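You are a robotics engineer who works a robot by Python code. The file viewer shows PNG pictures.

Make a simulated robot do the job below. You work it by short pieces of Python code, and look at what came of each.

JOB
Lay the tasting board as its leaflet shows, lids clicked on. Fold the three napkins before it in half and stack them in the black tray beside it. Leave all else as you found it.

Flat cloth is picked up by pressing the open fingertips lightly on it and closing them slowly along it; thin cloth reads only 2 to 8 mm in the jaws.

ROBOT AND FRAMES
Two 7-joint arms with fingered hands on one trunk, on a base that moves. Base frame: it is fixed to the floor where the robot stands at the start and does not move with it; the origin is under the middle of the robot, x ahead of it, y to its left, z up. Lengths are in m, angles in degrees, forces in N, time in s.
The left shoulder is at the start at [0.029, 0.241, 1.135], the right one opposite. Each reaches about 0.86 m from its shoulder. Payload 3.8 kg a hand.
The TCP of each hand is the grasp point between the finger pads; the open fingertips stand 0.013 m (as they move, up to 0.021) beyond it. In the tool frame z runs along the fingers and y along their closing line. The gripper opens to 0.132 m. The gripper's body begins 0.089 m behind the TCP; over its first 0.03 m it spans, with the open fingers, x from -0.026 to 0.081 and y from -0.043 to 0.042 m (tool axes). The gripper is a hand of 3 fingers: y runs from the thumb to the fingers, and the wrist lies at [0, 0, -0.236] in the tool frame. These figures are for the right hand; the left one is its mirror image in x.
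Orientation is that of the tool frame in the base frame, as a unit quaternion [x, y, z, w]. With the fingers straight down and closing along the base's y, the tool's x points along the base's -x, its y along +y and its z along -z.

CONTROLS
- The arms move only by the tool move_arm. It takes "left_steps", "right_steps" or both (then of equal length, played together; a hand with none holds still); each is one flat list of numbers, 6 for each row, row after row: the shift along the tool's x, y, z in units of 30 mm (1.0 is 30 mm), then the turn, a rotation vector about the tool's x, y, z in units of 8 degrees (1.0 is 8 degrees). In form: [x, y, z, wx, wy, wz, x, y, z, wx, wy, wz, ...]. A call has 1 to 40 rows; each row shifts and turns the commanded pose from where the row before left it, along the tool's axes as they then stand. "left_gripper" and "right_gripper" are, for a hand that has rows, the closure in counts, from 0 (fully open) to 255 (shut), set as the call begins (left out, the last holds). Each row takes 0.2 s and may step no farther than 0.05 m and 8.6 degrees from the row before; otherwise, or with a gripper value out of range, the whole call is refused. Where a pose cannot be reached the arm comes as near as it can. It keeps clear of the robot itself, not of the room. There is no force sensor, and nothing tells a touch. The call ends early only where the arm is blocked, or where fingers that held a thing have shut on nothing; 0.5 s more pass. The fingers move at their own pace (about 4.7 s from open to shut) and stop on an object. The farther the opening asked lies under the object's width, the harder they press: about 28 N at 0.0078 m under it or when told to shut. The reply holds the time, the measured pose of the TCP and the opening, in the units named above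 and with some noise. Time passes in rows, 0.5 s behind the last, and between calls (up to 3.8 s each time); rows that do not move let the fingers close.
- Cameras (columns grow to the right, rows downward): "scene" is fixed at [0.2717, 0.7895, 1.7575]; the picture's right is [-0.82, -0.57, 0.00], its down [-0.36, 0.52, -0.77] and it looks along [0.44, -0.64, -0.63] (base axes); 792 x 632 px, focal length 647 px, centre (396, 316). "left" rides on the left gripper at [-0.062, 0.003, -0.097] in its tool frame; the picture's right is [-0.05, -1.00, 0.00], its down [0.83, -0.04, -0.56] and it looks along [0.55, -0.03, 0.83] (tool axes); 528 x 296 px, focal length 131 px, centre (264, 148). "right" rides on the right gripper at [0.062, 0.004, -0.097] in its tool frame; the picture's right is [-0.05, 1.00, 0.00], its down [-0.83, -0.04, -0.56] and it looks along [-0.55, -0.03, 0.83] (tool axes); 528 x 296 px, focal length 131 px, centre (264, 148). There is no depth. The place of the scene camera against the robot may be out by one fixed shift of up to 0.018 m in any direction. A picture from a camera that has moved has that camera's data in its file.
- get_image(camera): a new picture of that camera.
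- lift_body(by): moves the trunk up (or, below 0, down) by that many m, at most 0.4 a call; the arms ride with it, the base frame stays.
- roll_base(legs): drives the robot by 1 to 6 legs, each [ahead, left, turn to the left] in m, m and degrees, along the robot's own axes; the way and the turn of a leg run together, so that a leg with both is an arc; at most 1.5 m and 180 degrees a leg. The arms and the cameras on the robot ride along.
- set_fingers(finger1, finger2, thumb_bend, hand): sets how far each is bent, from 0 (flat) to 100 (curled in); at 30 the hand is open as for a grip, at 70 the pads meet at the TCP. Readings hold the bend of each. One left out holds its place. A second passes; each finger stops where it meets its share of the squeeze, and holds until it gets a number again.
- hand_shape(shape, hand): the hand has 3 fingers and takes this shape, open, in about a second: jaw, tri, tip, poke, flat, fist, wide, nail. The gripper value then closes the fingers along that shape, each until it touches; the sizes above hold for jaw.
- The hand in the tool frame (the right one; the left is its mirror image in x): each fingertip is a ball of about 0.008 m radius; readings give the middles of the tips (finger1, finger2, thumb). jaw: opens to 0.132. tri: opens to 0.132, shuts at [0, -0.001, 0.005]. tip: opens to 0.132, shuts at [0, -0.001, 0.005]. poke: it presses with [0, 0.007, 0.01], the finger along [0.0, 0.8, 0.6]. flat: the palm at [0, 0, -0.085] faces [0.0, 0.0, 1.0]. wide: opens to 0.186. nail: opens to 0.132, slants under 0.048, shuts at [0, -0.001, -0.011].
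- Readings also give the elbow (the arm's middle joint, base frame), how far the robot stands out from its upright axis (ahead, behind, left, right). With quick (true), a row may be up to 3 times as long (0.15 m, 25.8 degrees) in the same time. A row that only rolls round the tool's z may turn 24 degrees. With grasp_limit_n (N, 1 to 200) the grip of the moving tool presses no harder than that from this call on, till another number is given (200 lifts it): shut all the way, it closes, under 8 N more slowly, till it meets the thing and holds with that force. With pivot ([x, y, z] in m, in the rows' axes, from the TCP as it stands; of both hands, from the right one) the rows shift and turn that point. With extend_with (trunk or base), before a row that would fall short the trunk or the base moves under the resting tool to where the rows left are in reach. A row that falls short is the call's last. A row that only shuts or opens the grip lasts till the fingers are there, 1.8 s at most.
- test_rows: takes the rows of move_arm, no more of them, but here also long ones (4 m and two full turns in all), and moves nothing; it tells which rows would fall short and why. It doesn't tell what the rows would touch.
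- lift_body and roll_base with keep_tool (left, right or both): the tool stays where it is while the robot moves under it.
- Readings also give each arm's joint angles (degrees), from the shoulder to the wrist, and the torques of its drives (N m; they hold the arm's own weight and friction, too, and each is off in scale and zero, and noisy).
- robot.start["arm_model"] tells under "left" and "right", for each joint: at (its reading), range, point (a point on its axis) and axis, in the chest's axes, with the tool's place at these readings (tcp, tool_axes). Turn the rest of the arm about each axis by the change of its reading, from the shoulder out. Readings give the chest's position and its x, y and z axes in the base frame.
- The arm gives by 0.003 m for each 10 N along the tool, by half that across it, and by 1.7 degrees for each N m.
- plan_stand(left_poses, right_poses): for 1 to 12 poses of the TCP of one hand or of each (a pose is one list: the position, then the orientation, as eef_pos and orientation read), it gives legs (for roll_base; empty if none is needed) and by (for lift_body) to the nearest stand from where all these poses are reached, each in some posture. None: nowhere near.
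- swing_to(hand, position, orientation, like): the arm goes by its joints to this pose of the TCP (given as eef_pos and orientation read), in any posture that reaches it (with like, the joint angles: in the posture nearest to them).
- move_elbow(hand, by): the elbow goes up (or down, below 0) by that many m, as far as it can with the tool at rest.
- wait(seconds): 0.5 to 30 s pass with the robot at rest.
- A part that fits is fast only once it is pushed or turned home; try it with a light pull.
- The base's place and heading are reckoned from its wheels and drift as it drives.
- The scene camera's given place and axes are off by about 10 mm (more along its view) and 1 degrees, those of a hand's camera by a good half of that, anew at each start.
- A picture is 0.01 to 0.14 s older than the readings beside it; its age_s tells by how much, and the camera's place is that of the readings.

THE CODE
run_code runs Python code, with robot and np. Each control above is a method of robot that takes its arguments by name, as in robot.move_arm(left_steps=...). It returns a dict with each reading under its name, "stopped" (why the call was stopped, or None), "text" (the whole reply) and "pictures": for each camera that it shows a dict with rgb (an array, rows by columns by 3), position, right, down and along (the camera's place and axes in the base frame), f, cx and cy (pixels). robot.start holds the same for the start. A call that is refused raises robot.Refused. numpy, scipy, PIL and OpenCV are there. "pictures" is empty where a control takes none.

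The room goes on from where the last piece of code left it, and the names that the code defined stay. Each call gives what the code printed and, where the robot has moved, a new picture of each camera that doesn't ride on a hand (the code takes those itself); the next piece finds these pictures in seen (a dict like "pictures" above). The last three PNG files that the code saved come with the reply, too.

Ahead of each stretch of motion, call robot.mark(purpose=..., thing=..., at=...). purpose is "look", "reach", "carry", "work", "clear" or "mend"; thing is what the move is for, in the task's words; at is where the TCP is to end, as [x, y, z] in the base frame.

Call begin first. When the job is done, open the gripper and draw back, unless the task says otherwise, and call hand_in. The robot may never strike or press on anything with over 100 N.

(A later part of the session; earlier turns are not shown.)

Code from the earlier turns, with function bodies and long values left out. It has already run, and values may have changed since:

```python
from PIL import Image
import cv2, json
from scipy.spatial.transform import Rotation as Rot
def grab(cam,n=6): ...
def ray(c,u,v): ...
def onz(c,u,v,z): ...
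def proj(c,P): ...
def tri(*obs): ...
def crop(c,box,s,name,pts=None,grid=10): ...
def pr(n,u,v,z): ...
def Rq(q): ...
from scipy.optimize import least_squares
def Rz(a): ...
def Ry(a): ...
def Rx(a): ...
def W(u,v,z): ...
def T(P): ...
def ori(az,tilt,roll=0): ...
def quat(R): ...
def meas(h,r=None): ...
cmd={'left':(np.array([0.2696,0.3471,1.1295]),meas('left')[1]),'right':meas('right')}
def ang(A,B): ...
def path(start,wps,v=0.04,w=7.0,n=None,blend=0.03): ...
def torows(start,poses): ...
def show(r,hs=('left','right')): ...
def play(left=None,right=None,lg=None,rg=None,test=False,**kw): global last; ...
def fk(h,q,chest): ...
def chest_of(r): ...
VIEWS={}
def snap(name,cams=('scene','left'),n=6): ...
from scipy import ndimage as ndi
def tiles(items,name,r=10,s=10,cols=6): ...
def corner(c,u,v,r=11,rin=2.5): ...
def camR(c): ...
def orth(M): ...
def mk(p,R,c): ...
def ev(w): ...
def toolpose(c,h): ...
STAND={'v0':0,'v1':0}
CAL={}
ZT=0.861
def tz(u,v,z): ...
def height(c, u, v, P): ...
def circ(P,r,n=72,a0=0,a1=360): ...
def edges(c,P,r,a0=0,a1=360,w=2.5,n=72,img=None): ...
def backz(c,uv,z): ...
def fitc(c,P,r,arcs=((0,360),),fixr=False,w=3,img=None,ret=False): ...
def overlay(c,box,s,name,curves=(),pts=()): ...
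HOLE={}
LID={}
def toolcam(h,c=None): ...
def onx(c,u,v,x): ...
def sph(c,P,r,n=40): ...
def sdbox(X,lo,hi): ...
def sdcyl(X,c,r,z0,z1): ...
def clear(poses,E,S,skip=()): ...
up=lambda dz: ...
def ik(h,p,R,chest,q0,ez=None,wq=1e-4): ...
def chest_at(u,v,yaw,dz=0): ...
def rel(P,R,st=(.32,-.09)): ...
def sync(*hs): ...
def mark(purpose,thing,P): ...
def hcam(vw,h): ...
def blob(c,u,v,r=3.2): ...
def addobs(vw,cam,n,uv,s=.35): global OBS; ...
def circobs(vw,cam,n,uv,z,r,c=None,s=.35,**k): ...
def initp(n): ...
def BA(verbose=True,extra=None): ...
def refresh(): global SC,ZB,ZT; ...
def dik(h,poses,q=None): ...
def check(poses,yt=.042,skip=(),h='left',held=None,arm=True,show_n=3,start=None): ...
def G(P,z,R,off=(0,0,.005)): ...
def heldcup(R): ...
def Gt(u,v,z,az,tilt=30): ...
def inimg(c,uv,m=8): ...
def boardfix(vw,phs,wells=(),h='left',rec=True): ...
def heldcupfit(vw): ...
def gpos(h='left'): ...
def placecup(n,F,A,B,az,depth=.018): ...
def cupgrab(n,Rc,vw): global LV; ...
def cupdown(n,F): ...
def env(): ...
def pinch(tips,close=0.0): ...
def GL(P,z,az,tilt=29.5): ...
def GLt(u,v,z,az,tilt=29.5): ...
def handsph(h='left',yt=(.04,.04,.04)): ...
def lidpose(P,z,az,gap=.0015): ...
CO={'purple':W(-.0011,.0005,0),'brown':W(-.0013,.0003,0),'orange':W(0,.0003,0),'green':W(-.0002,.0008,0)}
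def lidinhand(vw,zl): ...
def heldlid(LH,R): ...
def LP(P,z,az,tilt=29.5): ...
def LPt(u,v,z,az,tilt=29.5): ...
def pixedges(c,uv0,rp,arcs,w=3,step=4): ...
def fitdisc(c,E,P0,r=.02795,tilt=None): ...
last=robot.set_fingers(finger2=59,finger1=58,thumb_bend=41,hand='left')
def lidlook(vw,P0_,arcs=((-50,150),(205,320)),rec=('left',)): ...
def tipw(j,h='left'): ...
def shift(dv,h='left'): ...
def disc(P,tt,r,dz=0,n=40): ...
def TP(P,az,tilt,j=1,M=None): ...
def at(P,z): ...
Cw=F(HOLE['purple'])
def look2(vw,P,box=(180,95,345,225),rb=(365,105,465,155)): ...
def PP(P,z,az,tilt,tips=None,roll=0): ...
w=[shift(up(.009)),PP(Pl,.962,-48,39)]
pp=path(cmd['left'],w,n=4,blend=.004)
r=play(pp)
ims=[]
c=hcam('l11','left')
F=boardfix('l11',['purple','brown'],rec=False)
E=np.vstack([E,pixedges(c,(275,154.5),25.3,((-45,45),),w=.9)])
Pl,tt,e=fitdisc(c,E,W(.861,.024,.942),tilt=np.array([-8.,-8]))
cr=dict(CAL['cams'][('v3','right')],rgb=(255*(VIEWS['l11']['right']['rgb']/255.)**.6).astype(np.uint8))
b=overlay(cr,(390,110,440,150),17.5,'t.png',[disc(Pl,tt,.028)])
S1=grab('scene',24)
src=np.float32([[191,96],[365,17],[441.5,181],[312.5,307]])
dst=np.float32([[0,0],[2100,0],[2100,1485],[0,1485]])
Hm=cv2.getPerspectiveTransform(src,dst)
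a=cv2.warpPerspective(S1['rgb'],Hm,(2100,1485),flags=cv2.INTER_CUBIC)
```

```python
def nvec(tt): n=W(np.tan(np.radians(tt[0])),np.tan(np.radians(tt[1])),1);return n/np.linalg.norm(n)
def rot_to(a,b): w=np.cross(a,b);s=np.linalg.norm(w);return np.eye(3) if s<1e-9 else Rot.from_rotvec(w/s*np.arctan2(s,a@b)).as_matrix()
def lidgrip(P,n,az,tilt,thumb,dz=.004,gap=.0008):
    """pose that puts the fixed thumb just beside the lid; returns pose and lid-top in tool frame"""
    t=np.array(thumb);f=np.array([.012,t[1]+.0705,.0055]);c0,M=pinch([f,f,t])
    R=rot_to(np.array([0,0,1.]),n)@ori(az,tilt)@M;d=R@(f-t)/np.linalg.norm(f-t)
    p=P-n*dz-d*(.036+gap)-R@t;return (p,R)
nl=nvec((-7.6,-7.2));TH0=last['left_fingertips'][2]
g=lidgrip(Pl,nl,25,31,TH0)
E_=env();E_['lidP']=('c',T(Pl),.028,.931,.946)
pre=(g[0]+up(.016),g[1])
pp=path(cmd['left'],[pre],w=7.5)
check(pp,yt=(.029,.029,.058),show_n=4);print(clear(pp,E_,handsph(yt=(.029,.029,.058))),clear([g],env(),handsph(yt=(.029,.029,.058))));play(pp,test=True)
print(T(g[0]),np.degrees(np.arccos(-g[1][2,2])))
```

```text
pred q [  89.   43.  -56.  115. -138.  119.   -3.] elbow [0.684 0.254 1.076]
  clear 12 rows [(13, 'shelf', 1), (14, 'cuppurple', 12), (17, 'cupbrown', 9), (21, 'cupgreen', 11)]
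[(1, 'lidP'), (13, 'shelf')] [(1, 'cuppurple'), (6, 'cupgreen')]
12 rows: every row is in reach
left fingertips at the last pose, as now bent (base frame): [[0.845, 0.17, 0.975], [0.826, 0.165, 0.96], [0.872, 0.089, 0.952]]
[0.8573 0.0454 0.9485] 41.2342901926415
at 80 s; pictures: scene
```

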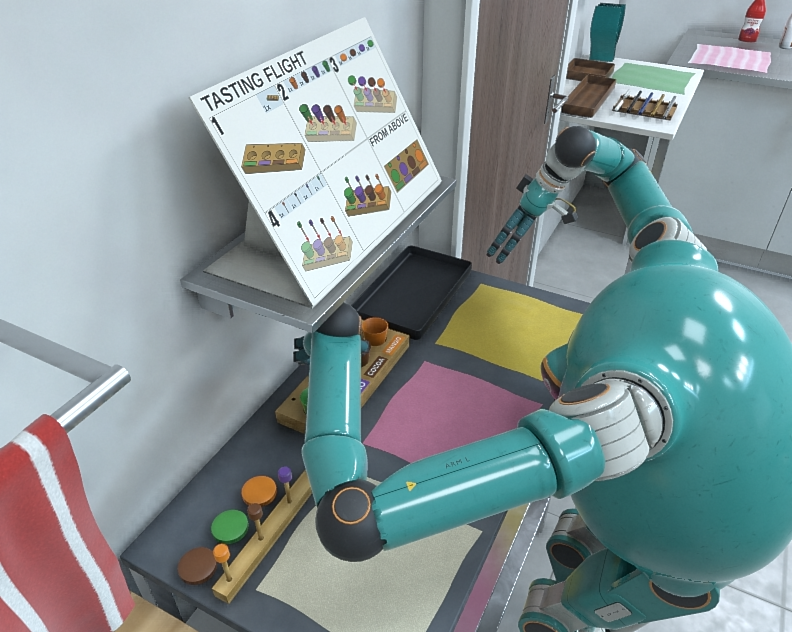

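```python
g=lidgrip(Pl,nl,20,31,TH0);pre=(g[0]+up(.021),g[1])
pp=path(cmd['left'],[pre],w=7.5);check(pp,yt=(.029,.029,.058));print(clear(pp,E_,handsph(yt=(.029,.029,.058))))
mark('mend','purple lid',g[0]);play(pp)
STAND['l12']=1;d=snap('l12',('left',),n=10);c=hcam('l12','left');F=boardfix('l12',['green','purple'],rec=False)
overlay(c,(200,85,365,215),7,'a.png',[disc(F(Pl-W(-.0008,0,.0002)),tt,.028)])
```

```text
pred q [  89.   45.  -56.  116. -137.  116.   -7.] elbow [0.681 0.264 1.082]
  clear 11 rows [(12, 'shelf', 2), (18, 'cuppurple', 11), (20, 'cupbrown', 8)]
[(3, 'lidP'), (12, 'shelf')]
t 82.8 stopped: None
left uvz [0.8575 0.0457 0.9708] err mm [-1.6  0.1  1.1] deg 0.27 open 0.0735 bend [57.0, 57.0, 43.0] 
   q [96.6, 48.6, -64.8, 116.9, -130.1, 110.8, -0.8] elbow [0.684 0.271 1.122]
board shift mm [0.1  0.39 0.49] yaw -0.19 res px [-0.   0.1  0.  -0.1]
at 83 s; pictures: scene, a.png
```

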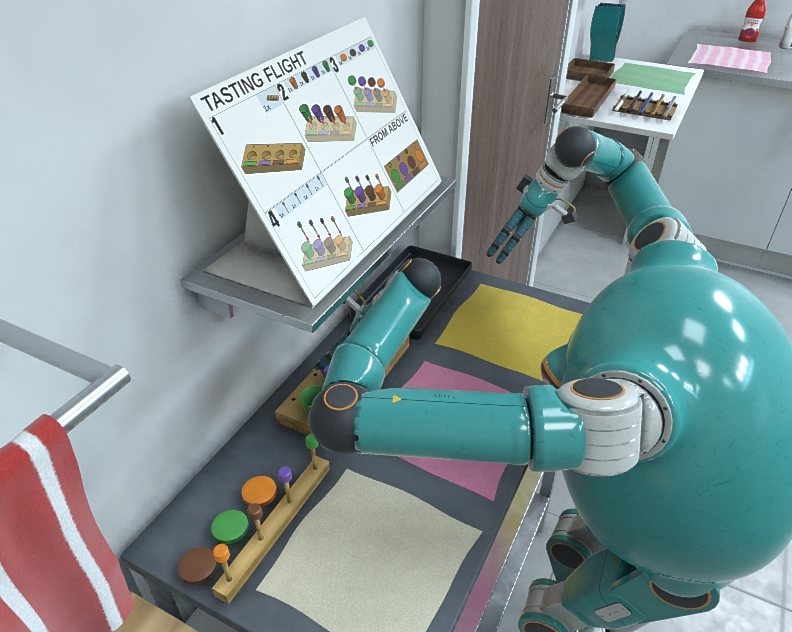

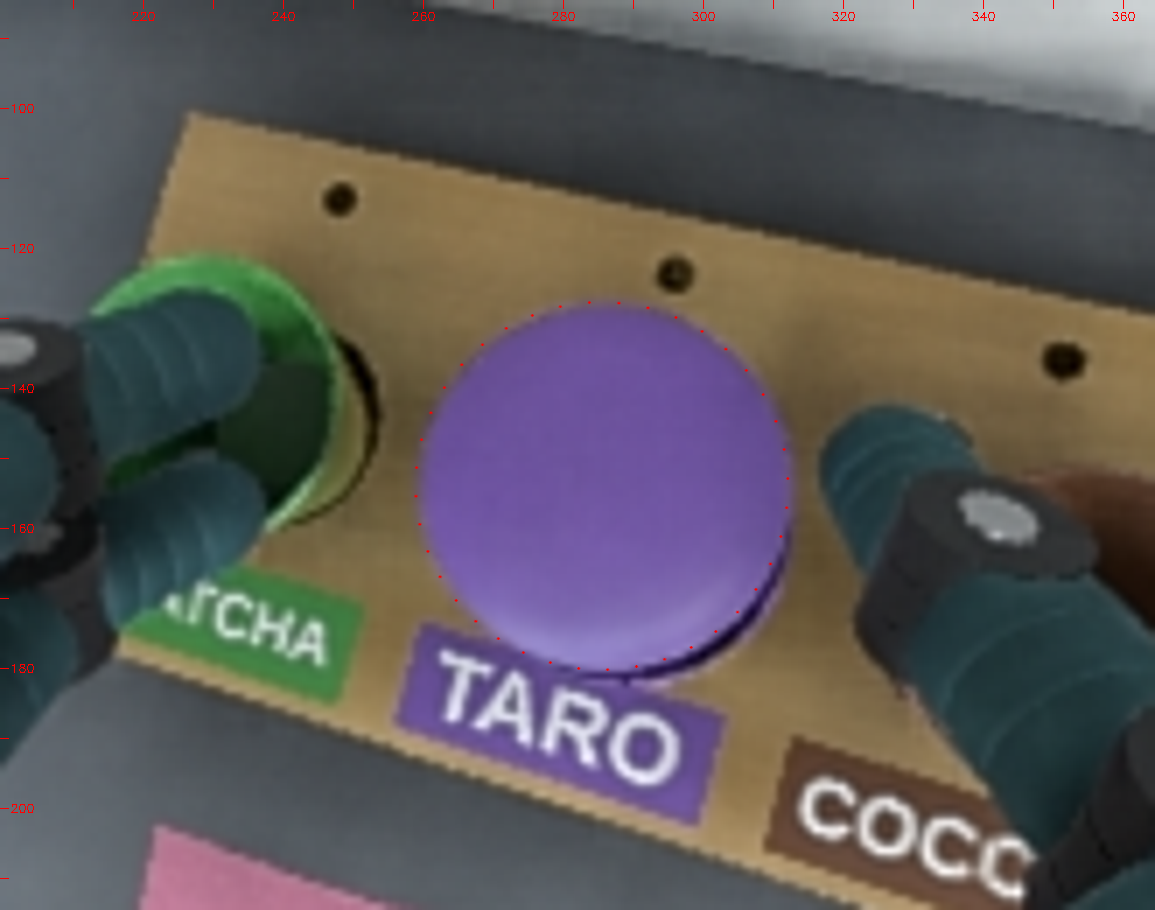

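```python
Pl2=F(Pl-W(-.0008,0,.0002));ZRIM=F(HOLE['purple'])[2]+.0347
def ridge(c,uv0,rp,angs,w=1.5):
    g=c['rgb'].astype(np.float32).sum(2);ts=np.arange(-w,w+.01,.1);out=[]
    for a in np.radians(angs):
        N=np.array([np.cos(a),-np.sin(a)]);pts=np.array(uv0)+(rp+ts)[:,None]*N
        pf=ndi.map_coordinates(g,[pts[:,1],pts[:,0]],order=3);dd=np.gradient(pf);out.append(pts[dd.argmax()])
    return np.array(out)
Ei=ridge(c,(288.5,157),24.8,np.arange(-95,-15,6));X=backz(c,Ei,ZRIM)
s_=least_squares(lambda x:(np.linalg.norm(X[:,:2]-x,axis=1)-.0254)*1000,Pl2[:2],loss='cauchy',f_scale=.3);Cn=np.r_[s_.x,ZRIM]
print('cup',T(Cn),'well',T(F(HOLE['purple'])),'lid',T(Pl2),s_.fun.round(1))
overlay(c,(250,120,325,195),10,'b.png',[circ(Cn,.0254,48)])
e0=meas('left')[0]-cmd['left'][0]
g=lidgrip(Pl2,nl,20,31,TH0);g=(g[0]-e0,g[1])
pp=path(cmd['left'],[(g[0]+up(.012),g[1]),g],n=4,blend=.003);play(pp)
last=robot.set_fingers(finger2=73,hand='left');print(last['time'],last['left_fingertips'],last['left_bend'])
last=robot.wait(seconds=0.6);print(last['time'],last['left_fingertips'],last['left_bend'])
STAND['l13']=1;d=snap('l13',('left',),n=8);c=hcam('l13','left')
overlay(c,(200,85,365,215),7,'a.png',[disc(Pl2,tt,.028)],[tipw(1),tipw(2)])
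```

```text
cup [ 0.8284 -0.0168  0.9306] well [0.8613 0.0241 0.8959] lid [0.8624 0.0261 0.9413] [ 8.8  6.   3.8  1.6  0.  -1.3 -2.  -2.1 -1.1  0.   1.8  3.8  6.   8.5]
t 84.1 stopped: None
left uvz [0.8608 0.0464 0.949 ] err mm [-0.6  0.4  1. ] deg 0.27 open 0.0735 bend [57.0, 57.0, 43.0] 
   q [100.8, 50.1, -74.2, 116.4, -128.4, 104.0, 4.0] elbow [0.684 0.271 1.143]
85.4 [[-0.0118, 0.0288, 0.0042], [0.0121, 0.0096, 0.0036], [0.0003, -0.059, 0.0043]] [57.0, 70.0, 42.0]
86.0 [[-0.0118, 0.0288, 0.0042], [0.0118, 0.0043, 0.0019], [-0.0003, -0.0639, 0.0044]] [57.0, 73.0, 40.0]
at 86 s; pictures: scene, b.png, a.png
```

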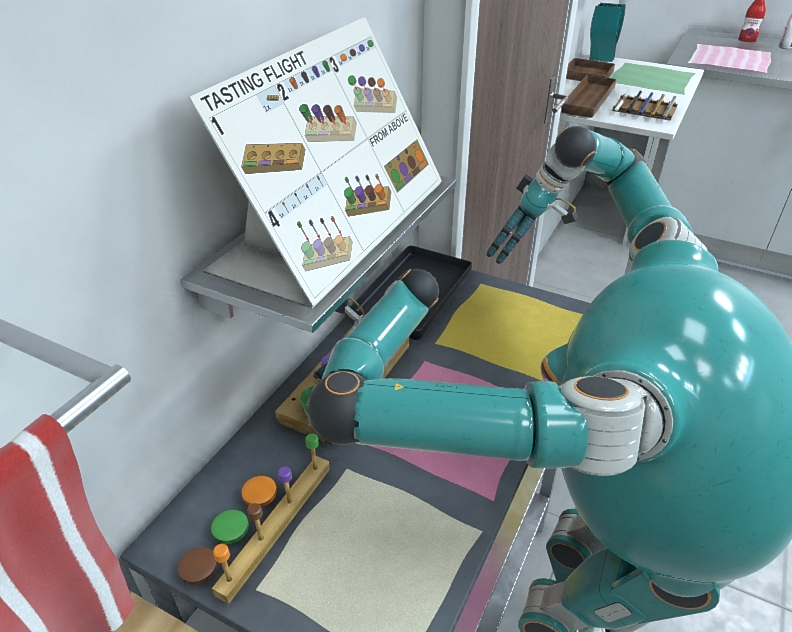

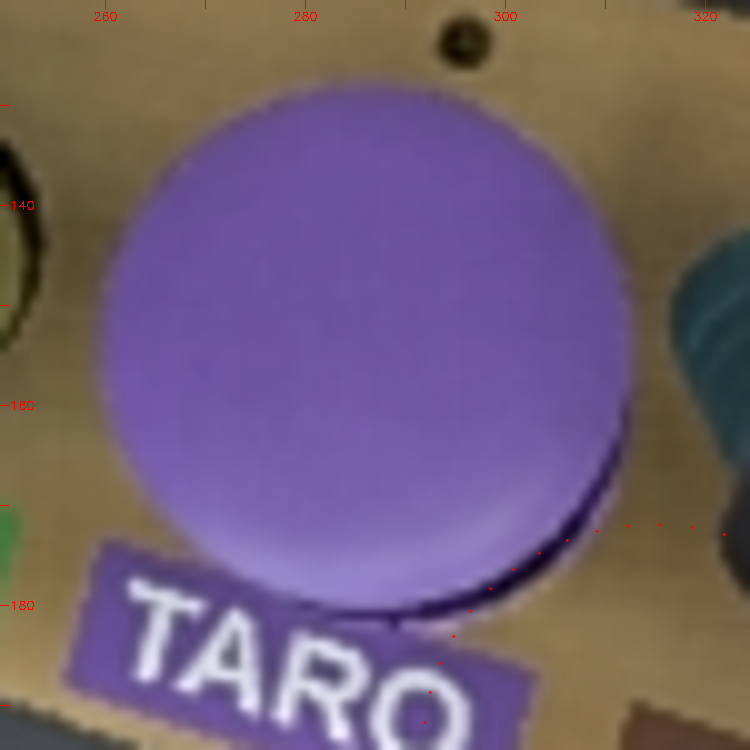

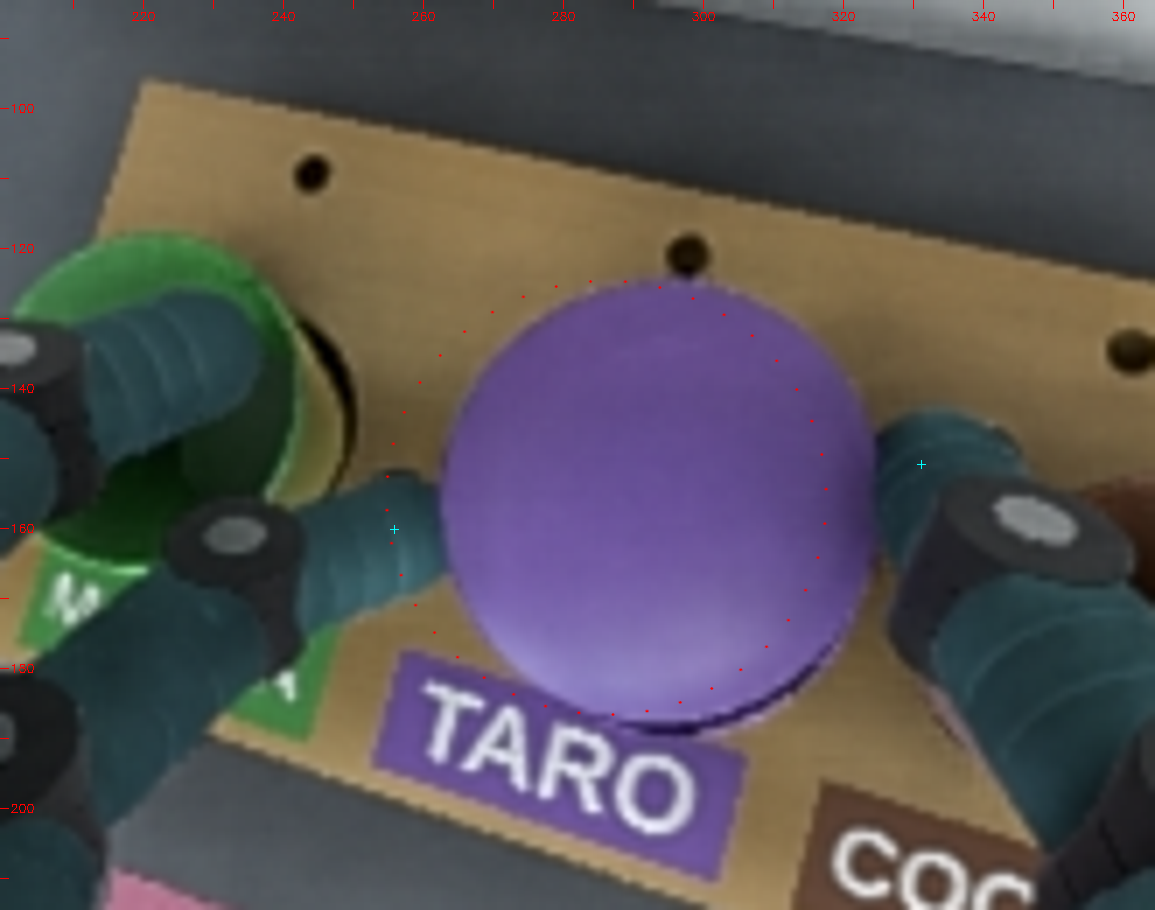

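```python
E=pixedges(c,(293.5,156),31,((-165,-112),(-25,-18),(20,75),(100,165)),w=2);E=np.vstack([E,pixedges(c,(293.5,156),31.3,((-100,-45),),w=1)])
for t0 in ((-8,-8),(0,0)):
    Pl,tt,e=fitdisc(c,E,W(.861,.02,.942),tilt=np.array(t0,float));print(T(Pl),tt,e)
print('tips',T(tipw(1)),T(tipw(2)))
p,R=toolpose(VIEWS['l13']['left'],'left');LH=R.T@(Pl-p);nl=nvec(tt);NH=R.T@nl;print(LH,NH)
Rl=rot_to(nl,np.array([0,0,1.]))@cmd['left'][1];print('tilt after levelling',np.degrees(np.arccos(-Rl[2,2])),T(Rl[:,2]))
```

```text
[0.8637 0.0186 0.9424] [ -6.5 -11.6] 0.104
[0.8643 0.0214 0.9424] [-1.5 14.8] 0.121
tips [0.8514 0.0513 0.9415] [ 0.878  -0.0122  0.9336]
[ 0.0028 -0.0271 -0.0002] [-0.6014  0.4435 -0.6646]
tilt after levelling 48.09648317339036 [ 0.566   0.4833 -0.6679]
at 86 s; pictures: none, as the robot has not moved
```

```python
Pl,tt,e=fitdisc(c,E,W(.861,.02,.942),tilt=np.array([-8.,-8]))
LH=R.T@(Pl-p);nl=nvec(tt);NH=R.T@nl
Rl=rot_to(nl,np.array([0,0,1.]))@cmd['left'][1];print('tilt after levelling',np.degrees(np.arccos(-Rl[2,2])),T(Rl[:,2]))
e0=meas('left')[0]-cmd['left'][0];Cw=F(HOLE['purple'])
def LQ(P,z,R): return G(np.array(P)-e0,z-e0[2],R,LH)
w=[shift(up(.006)),LQ(Cw+W(.011,.004,0),.9505,Rl)]
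pp=path(cmd['left'],w,n=5,blend=.003);HL=heldlid(LH,Rl)
check(pp,yt=(.029,.005,.064),show_n=4)
mark('mend','purple lid',pp[-1][0]);r=play(pp);print(r['left_fingertips'])
c=look2('l14',Cw+W(.011,.004,0.9505-Cw[2]),box=(215,95,365,215))
```

```text
tilt after levelling 30.783733242747612 [ 0.4936  0.1352 -0.8591]
  pred q [  97.   57.  -67.  114. -119.   94.   -1.] elbow [0.664 0.31  1.142]
  clear 5 rows [(3, 'cuppurple', 1), (7, 'cupbrown', 1), (7, 'cupgreen', 5), (13, 'shelf', 5)]
t 87.4 stopped: None
left uvz [0.8698 0.0571 0.951 ] err mm [-0.6  0.5  0.7] deg 0.24 open 0.0727 bend [57.0, 70.0, 46.0] 
   q [100.6, 58.2, -70.7, 114.2, -117.6, 91.5, 0.2] elbow [0.664 0.31  1.156]
[[-0.0118, 0.0288, 0.0042], [0.0122, 0.0091, 0.0047], [0.0, -0.0576, 0.0054]]
at 87 s; pictures: scene, a.png, b.png
```

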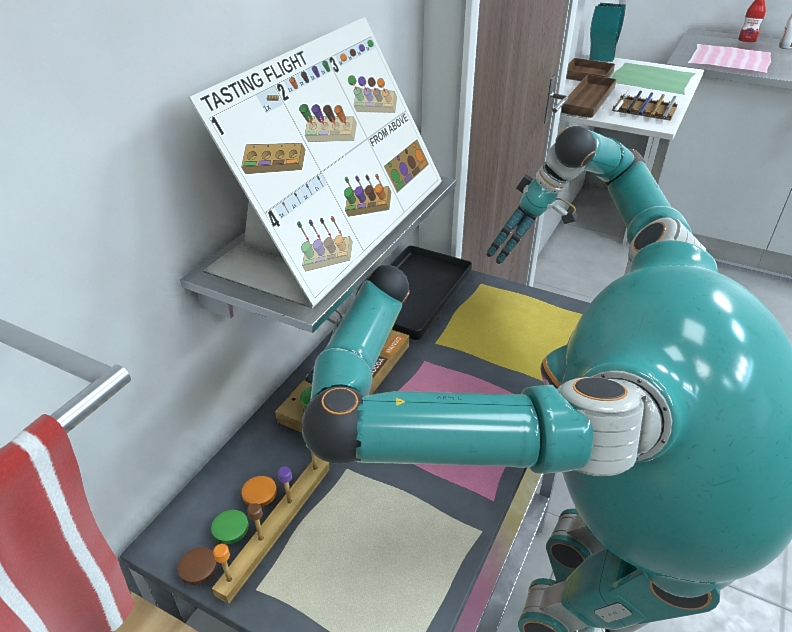

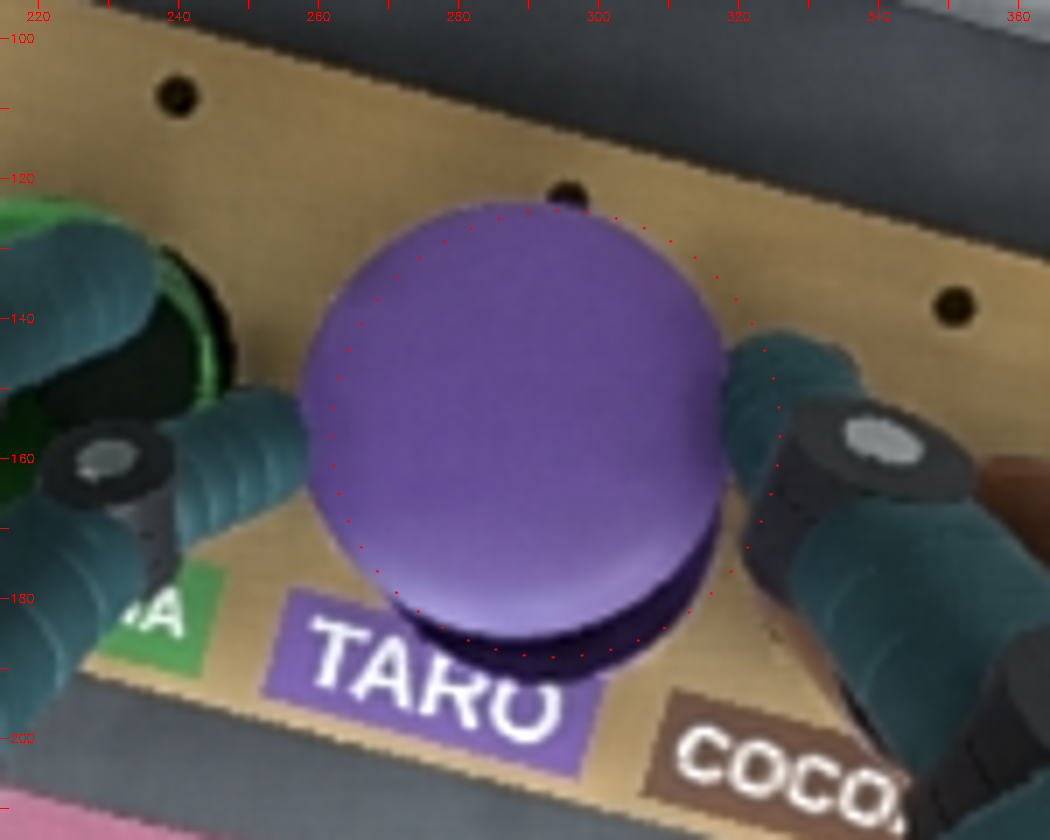

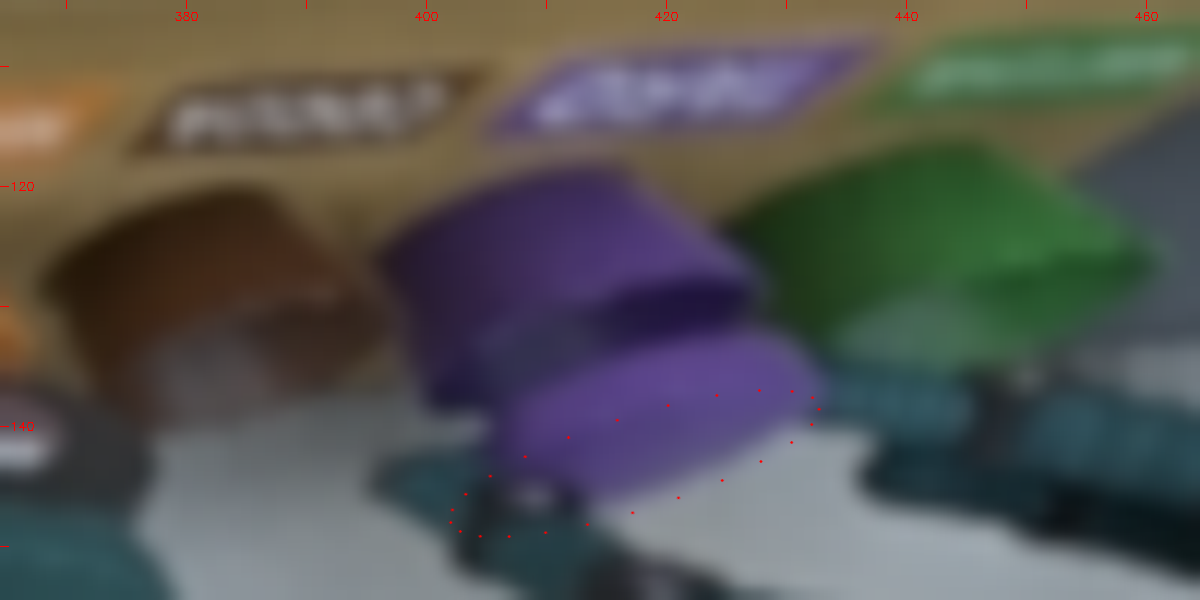

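```python
c=hcam('l14','left');F=boardfix('l14',['green','brown'],rec=False);Cw=F(HOLE['purple']);ZRIM=Cw[2]+.0347
E=pixedges(c,(288,154.3),30.8,((-150,-15),(20,65),(100,170)),w=2)
for t0 in ((0,0),(-6,-6),(6,6),(6,-6),(-6,6)):
    P,tt,e=fitdisc(c,E,W(.872,.03,.95),tilt=np.array(t0,float));print(T(P),tt,e)
Pl,_,e=fitdisc(c,E,W(.872,.03,.95));print('level',T(Pl),e,'tips',T(tipw(1)),T(tipw(2)))
Ec=pixedges(c,(291.3,165.8),26.2,((-135,-15),),w=1.6);X=backz(c,Ec,ZRIM)
s_=least_squares(lambda x:(np.linalg.norm(X[:,:2]-x[:2],axis=1)-x[2])*1000,np.r_[Cw[:2],.026],loss='soft_l1',f_scale=.3,x_scale=.001);print('cup free r',T(np.r_[s_.x[:2],0]),s_.x[2])
s_=least_squares(lambda x:(np.linalg.norm(X[:,:2]-x,axis=1)-.0259)*1000,Cw[:2],loss='soft_l1',f_scale=.3,x_scale=.001);Cn=np.r_[s_.x,ZRIM];print('cup',T(Cn),'well',T(Cw),s_.fun.round(1))
crop(c,(245,115,335,200),11,'a.png',np.vstack([E,Ec]))
Pg,rg,eg=fitc(c,F(HOLE['green']+CO['green'])+up(.0347),.0263,arcs=((-110,0),));print(T(Pg),rg)
```

```text
board shift mm [ 0.23  0.88 -0.02] yaw -0.06 res px [ 0.  0.  0. -0.]
[0.8727 0.0327 0.9474] [0.5 1.8] 0.073
[0.8727 0.0327 0.9474] [0.5 1.8] 0.073
[0.8727 0.0327 0.9474] [0.5 1.8] 0.073
[0.8727 0.0327 0.9474] [0.5 1.8] 0.073
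[0.8727 0.0327 0.9474] [0.5 1.8] 0.073
level [0.8727 0.0326 0.9477] 0.095 tips [0.8599 0.0646 0.941 ] [0.8849 0.0016 0.9445]
cup free r [0.8601 0.0219 0.    ] 0.02601194195757829
cup [0.86   0.0218 0.9301] well [0.8616 0.0245 0.8954] [ 2.3  0.2 -0.2 -0.1 -0.1 -0.2 -0.3 -0.1  0.  -0.2  0.3  0.2  0.2  0.3  0.3  0.1 -0.4 -0.3 -0.1 -0.2 -0.1 -0.  -0.   0.1  0.   0.2 -0.  -0.1 -0.
  0.2]
[0.8717 0.0869 0.9301] 0.011697453030021015
at 87 s; pictures: a.png
```

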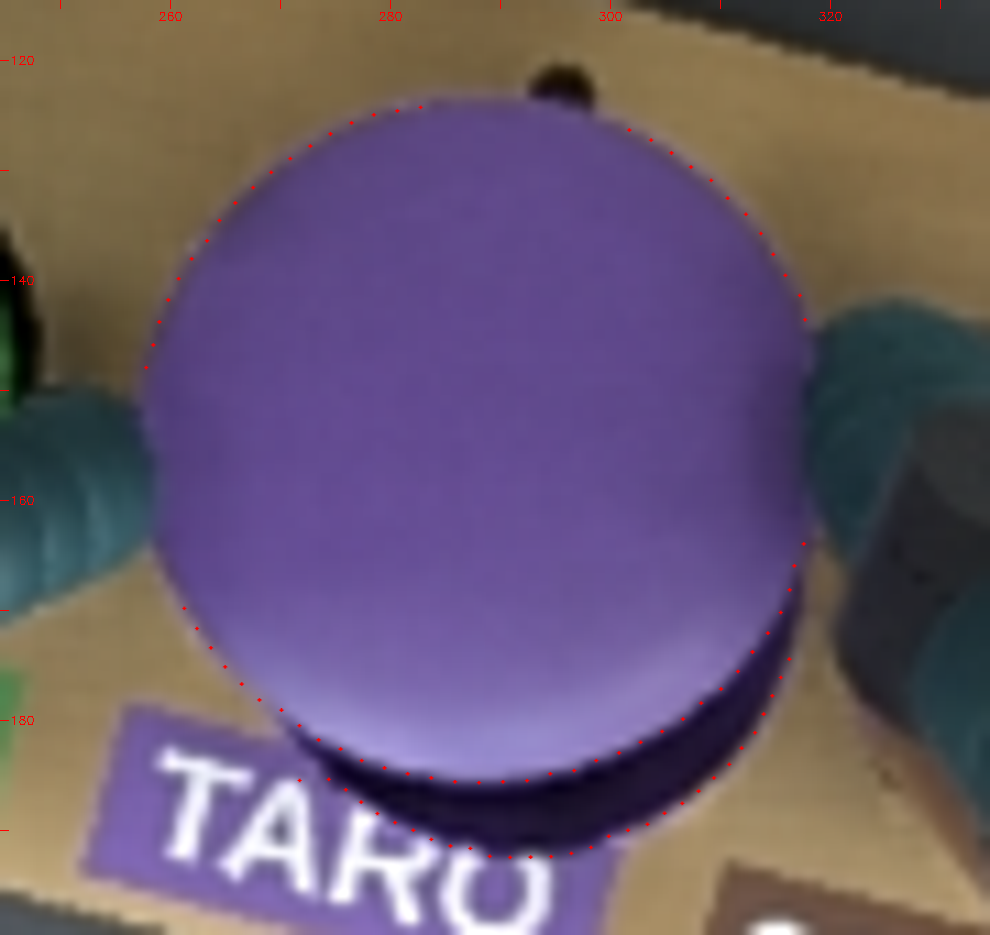

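```python
Cn=W(.8598,.0217,0)+up(ZRIM)
Pl,tt,e=fitdisc(c,E,W(.872,.03,.95),tilt=np.array([0.,0]))
def lidmove(Pl,target,Cr=np.eye(3),vw=None):
    p,R=meas('left');lh=R.T@(Pl-p);R2=Cr@cmd['left'][1];e=p-cmd['left'][0]
    return (np.array(target)-e-(Cr@R)@lh,R2)
Cr=rot_to(nvec(tt*.7),np.array([0,0,1.]))
pp=path(cmd['left'],[lidmove(Pl,at(Cn,.9462),Cr)],n=3);r=play(pp);print(r['left_fingertips'],r['left_bend'])
def lidfit(vw,P0_,arcs=((-150,-20),(22,160)),n=8,pic=True):
    STAND[vw]=1;d=snap(vw,('left',),n=n);c=hcam(vw,'left');P=np.array(P0_,float)
    for w in (4,2,1.2):
        uv=proj(c,P);rp=c['f']*.028/((P-c['position'])@c['along']);E=pixedges(c,uv,rp+.3,arcs,w=w);P,tt,e=fitdisc(c,E,P)
    P2,t2,e2=fitdisc(c,E,P,tilt=np.zeros(2));print('lid',T(P),e,'| free',T(P2),t2,e2,'| tips below top mm',((P[2]-np.array([tipw(1)[2],tipw(2)[2]]))*1000).round(1))
    if pic: x,y=np.round(uv).astype(int);crop(c,(x-60,y-50,x+60,y+50),8,'a.png',E)
    return P,t2
Pl,tt=lidfit('l15',at(Cn,.9462));print('off mm',(T(Pl-Cn)*1000).round(1))
```

```text
t 88.3 stopped: None
left uvz [0.8566 0.0449 0.9506] err mm [-0.9 -0.6  1. ] deg 0.41 open 0.0727 bend [57.0, 70.0, 46.0] 
   q [101.2, 56.4, -71.1, 116.3, -118.1, 93.9, 3.2] elbow [0.669 0.301 1.155]
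[[-0.0118, 0.0288, 0.0042], [0.0122, 0.0091, 0.0047], [0.0, -0.0576, 0.0054]] [57.0, 70.0, 46.0]
lid [0.8596 0.0209 0.9469] 0.173 | free [0.8587 0.0213 0.9498] [-3.7 -4.8] 0.147 | tips below top mm [6.3 3.4]
off mm [-0.2 -0.8 16.8]
at 88 s; pictures: scene, a.png
```

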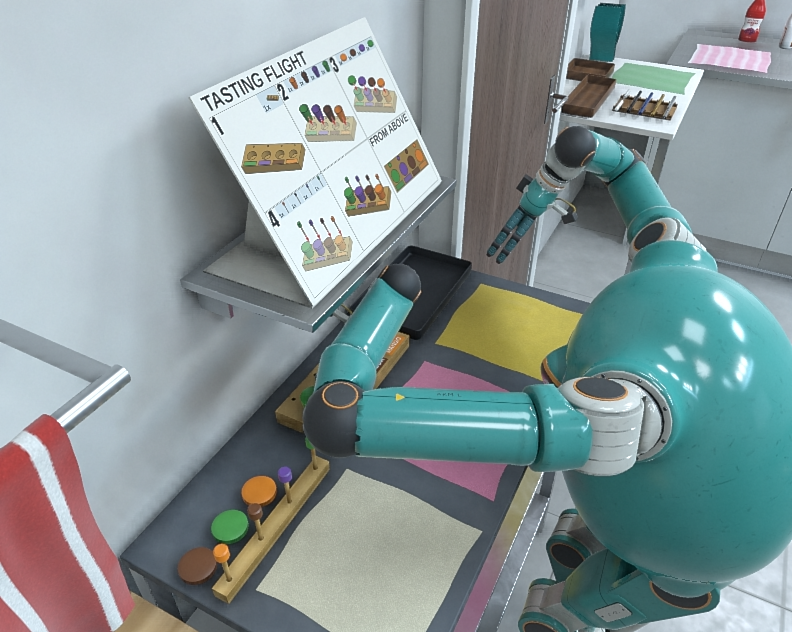

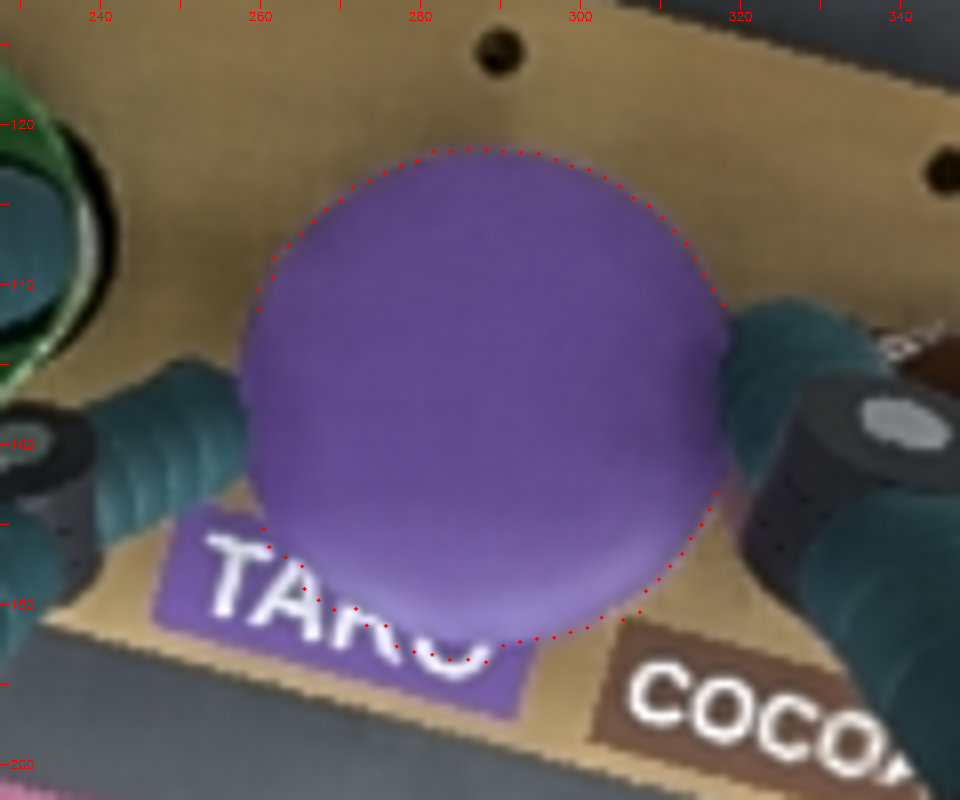

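```python
g=lidmove(Pl,at(Cn,.9385));pp=path(cmd['left'],[(g[0]+up(.006),g[1]),g],n=4,blend=.001)
mark('work','purple lid',g[0]);r=play(pp);print(r['left_fingertips'],r['left_bend'],r['left_joint torques'])
Pl,tt=lidfit('l16',at(Cn,.94),arcs=((-60,-20),(22,160)));print('off mm',(T(Pl-Cn)*1000).round(1))
cr=dict(CAL['cams'][('v3','right')],rgb=grab('right',8)['rgb']);overlay(cr,(365,105,465,155),12,'b.png',[circ(at(Cn,.94),.028,24)]);
```

```text
t 89.4 stopped: None
left uvz [0.8566 0.0468 0.9428] err mm [-1.1  0.5  1.6] deg 0.31 open 0.0727 bend [57.0, 70.0, 46.0] 
   q [100.4, 56.5, -71.5, 116.4, -119.0, 93.3, 3.4] elbow [0.669 0.302 1.151]
[[-0.0118, 0.0288, 0.0042], [0.0116, 0.008, 0.0047], [0.0, -0.0576, 0.0054]] [57.0, 70.0, 46.0] [12.14, 4.17, 4.5, -0.21, -0.26, -0.17, -0.01]
lid [0.8596 0.0223 0.9393] 0.102 | free [0.8597 0.0223 0.9393] [0.5 0. ] 0.092 | tips below top mm [6.2 3.7]
off mm [-0.2  0.6  9.2]
at 89 s; pictures: scene, a.png, b.png
```

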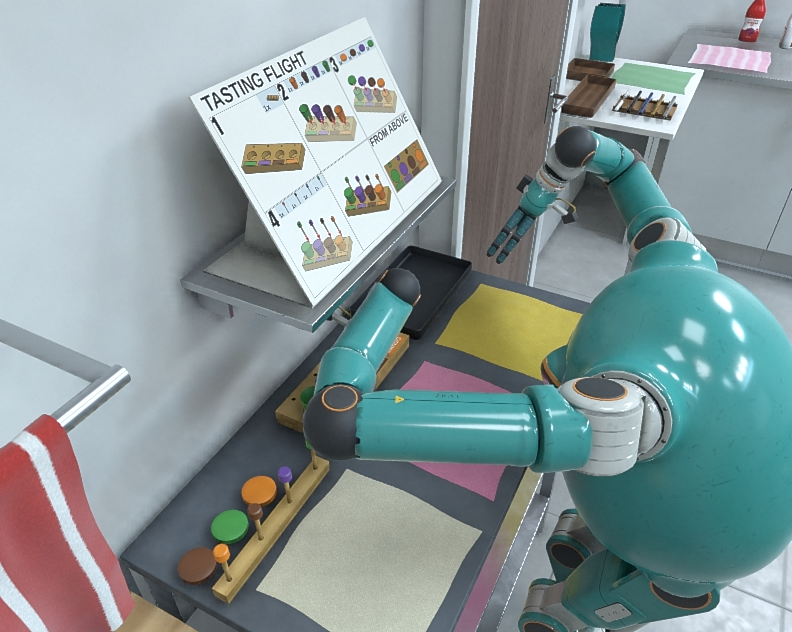

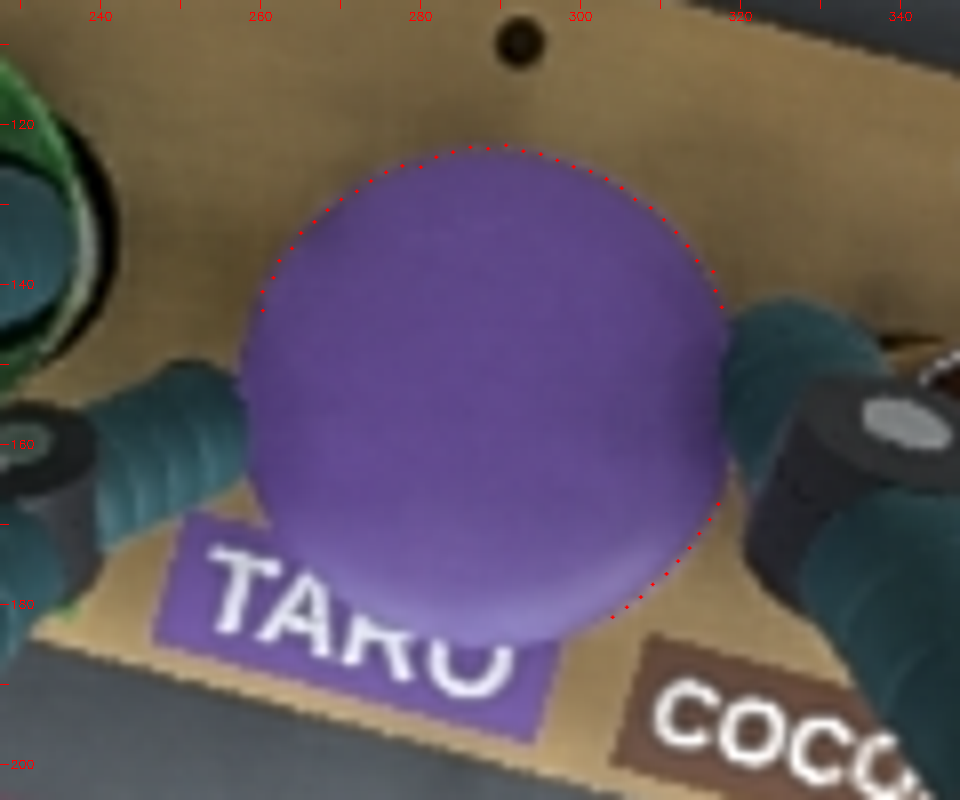

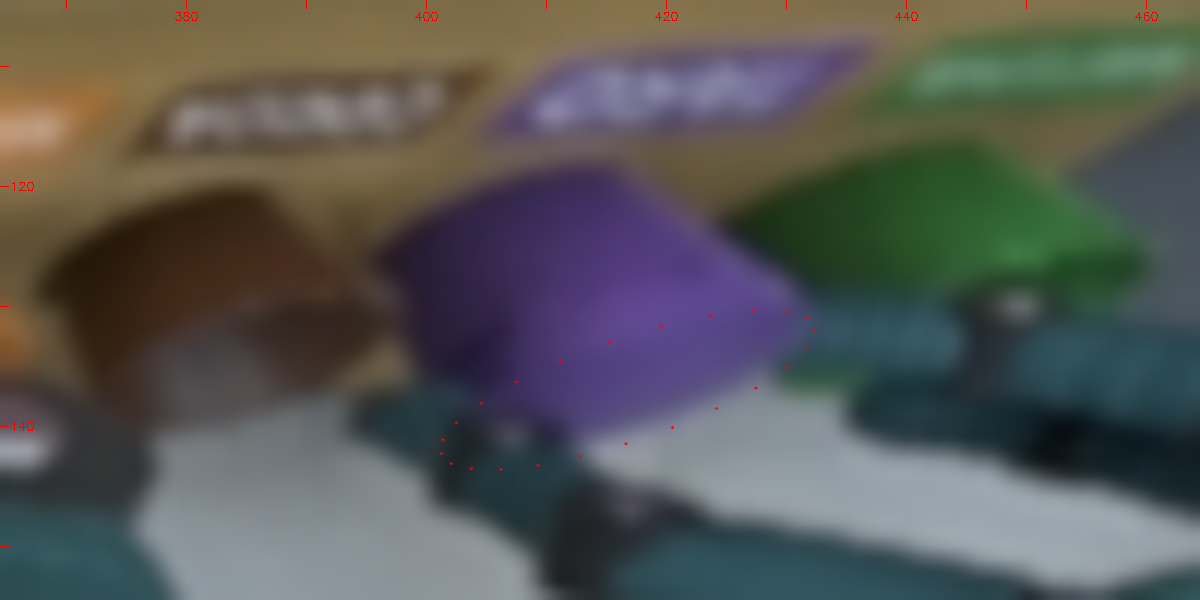

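```python
base=cmd['left'];R0_=grab('right',8)
r=play(path(base,[shift(up(-.005))],n=3));print(r['left_fingertips'],r['left_bend'],r['left_joint torques'])
Pl,tt=lidfit('l17',at(Cn,.939),arcs=((-60,-20),(22,160)));print('off mm',(T(Pl-Cn)*1000).round(1));R1_=grab('right',8)
Image.fromarray(np.hstack([crop(x,(385,108,445,152),11,'t.png') for x in (R0_,R1_)])).save('b.png')
```

```text
t 90.3 stopped: None
left uvz [0.8566 0.0467 0.9409] err mm [-1.1  0.4  4.7] deg 0.24 open 0.0735 bend [57.0, 70.0, 45.0] 
   q [100.2, 56.3, -71.7, 116.3, -119.4, 93.3, 3.5] elbow [0.669 0.301 1.15 ]
[[-0.0118, 0.0288, 0.0042], [0.0121, 0.0075, 0.0036], [0.0, -0.0576, 0.0054]] [57.0, 70.0, 45.0] [9.38, 2.97, 2.94, -0.22, 0.34, -0.4, -0.05]
lid [0.8598 0.0214 0.9381] 0.144 | free [0.8602 0.0213 0.9375] [2.7 0.5] 0.146 | tips below top mm [6.2 4.4]
off mm [-0.  -0.3  7.9]
at 90 s; pictures: scene, a.png, t.png, b.png
```

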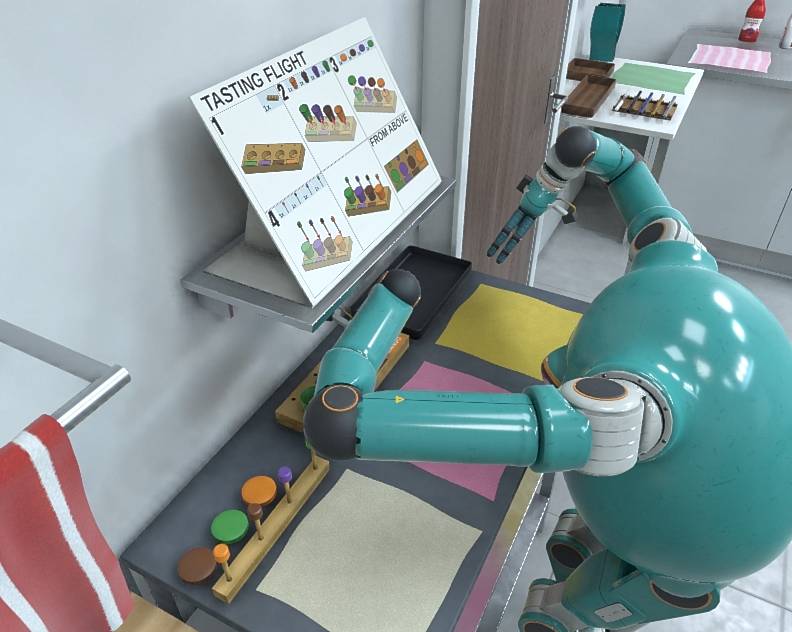

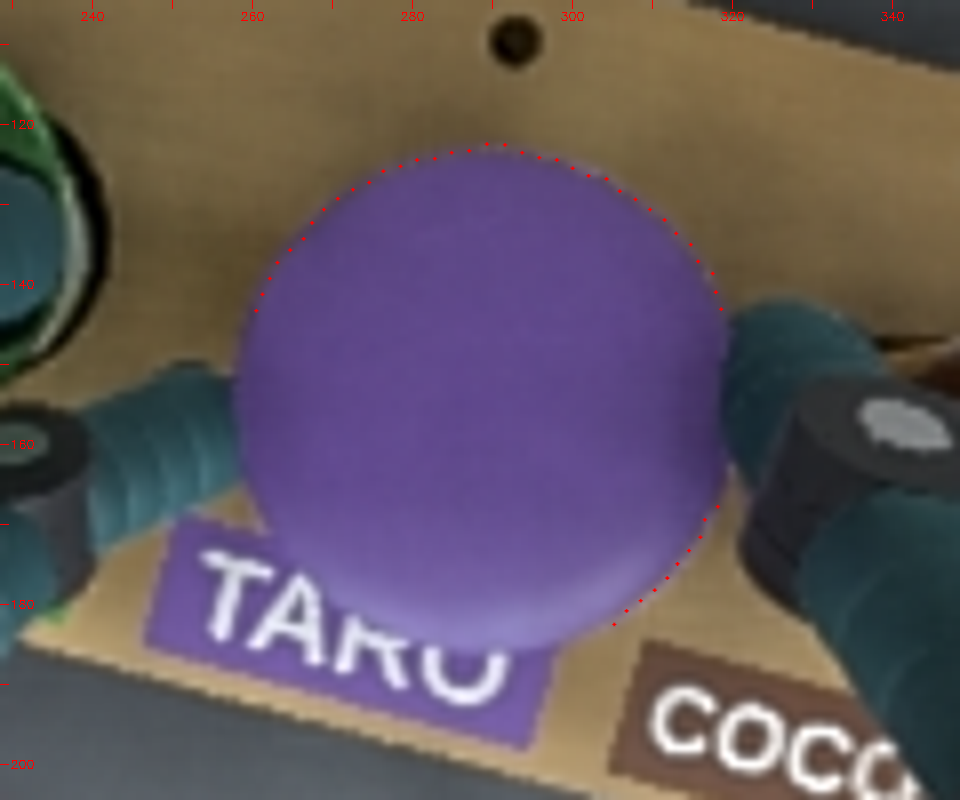

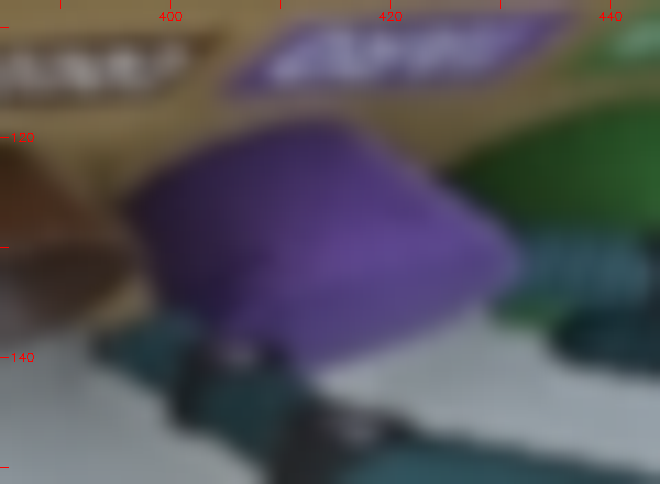

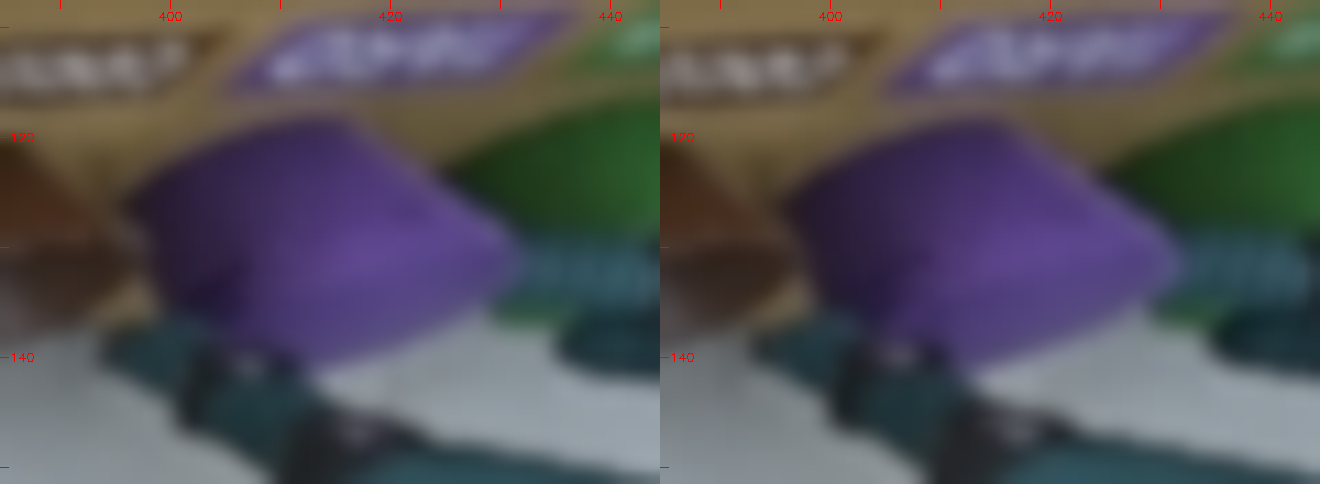

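```python
r=play(path(cmd['left'],[shift(up(-.004))],n=2));print(r['left_fingertips'],r['left_bend'],r['left_joint torques'])
Pl,tt=lidfit('l18',at(Cn,.938),arcs=((-60,-20),(22,160)));print('off mm',(T(Pl-Cn)*1000).round(1));R2_=grab('right',8)
Image.fromarray(np.hstack([crop(x,(385,108,445,152),11,'t.png') for x in (R1_,R2_)])).save('b.png')
```

```text
t 91.2 stopped: None
left uvz [0.857  0.0466 0.934 ] err mm [-0.8  0.4  1.8] deg 0.11 open 0.072 bend [57.0, 71.0, 46.0] 
   q [99.7, 56.0, -72.1, 116.2, -120.0, 93.0, 3.7] elbow [0.67  0.301 1.146]
[[-0.0118, 0.0288, 0.0042], [0.012, 0.0059, 0.0038], [0.0004, -0.0573, 0.0046]] [57.0, 71.0, 46.0] [12.53, 3.54, 4.36, -0.39, -0.26, 0.06, -0.03]
lid [0.8607 0.0218 0.9398] 0.137 | free [0.8601 0.0219 0.9422] [-1.5 -5.6] 0.125 | tips below top mm [15.  12.7]
off mm [0.9 0.1 9.7]
at 91 s; pictures: scene, a.png, t.png, b.png
```

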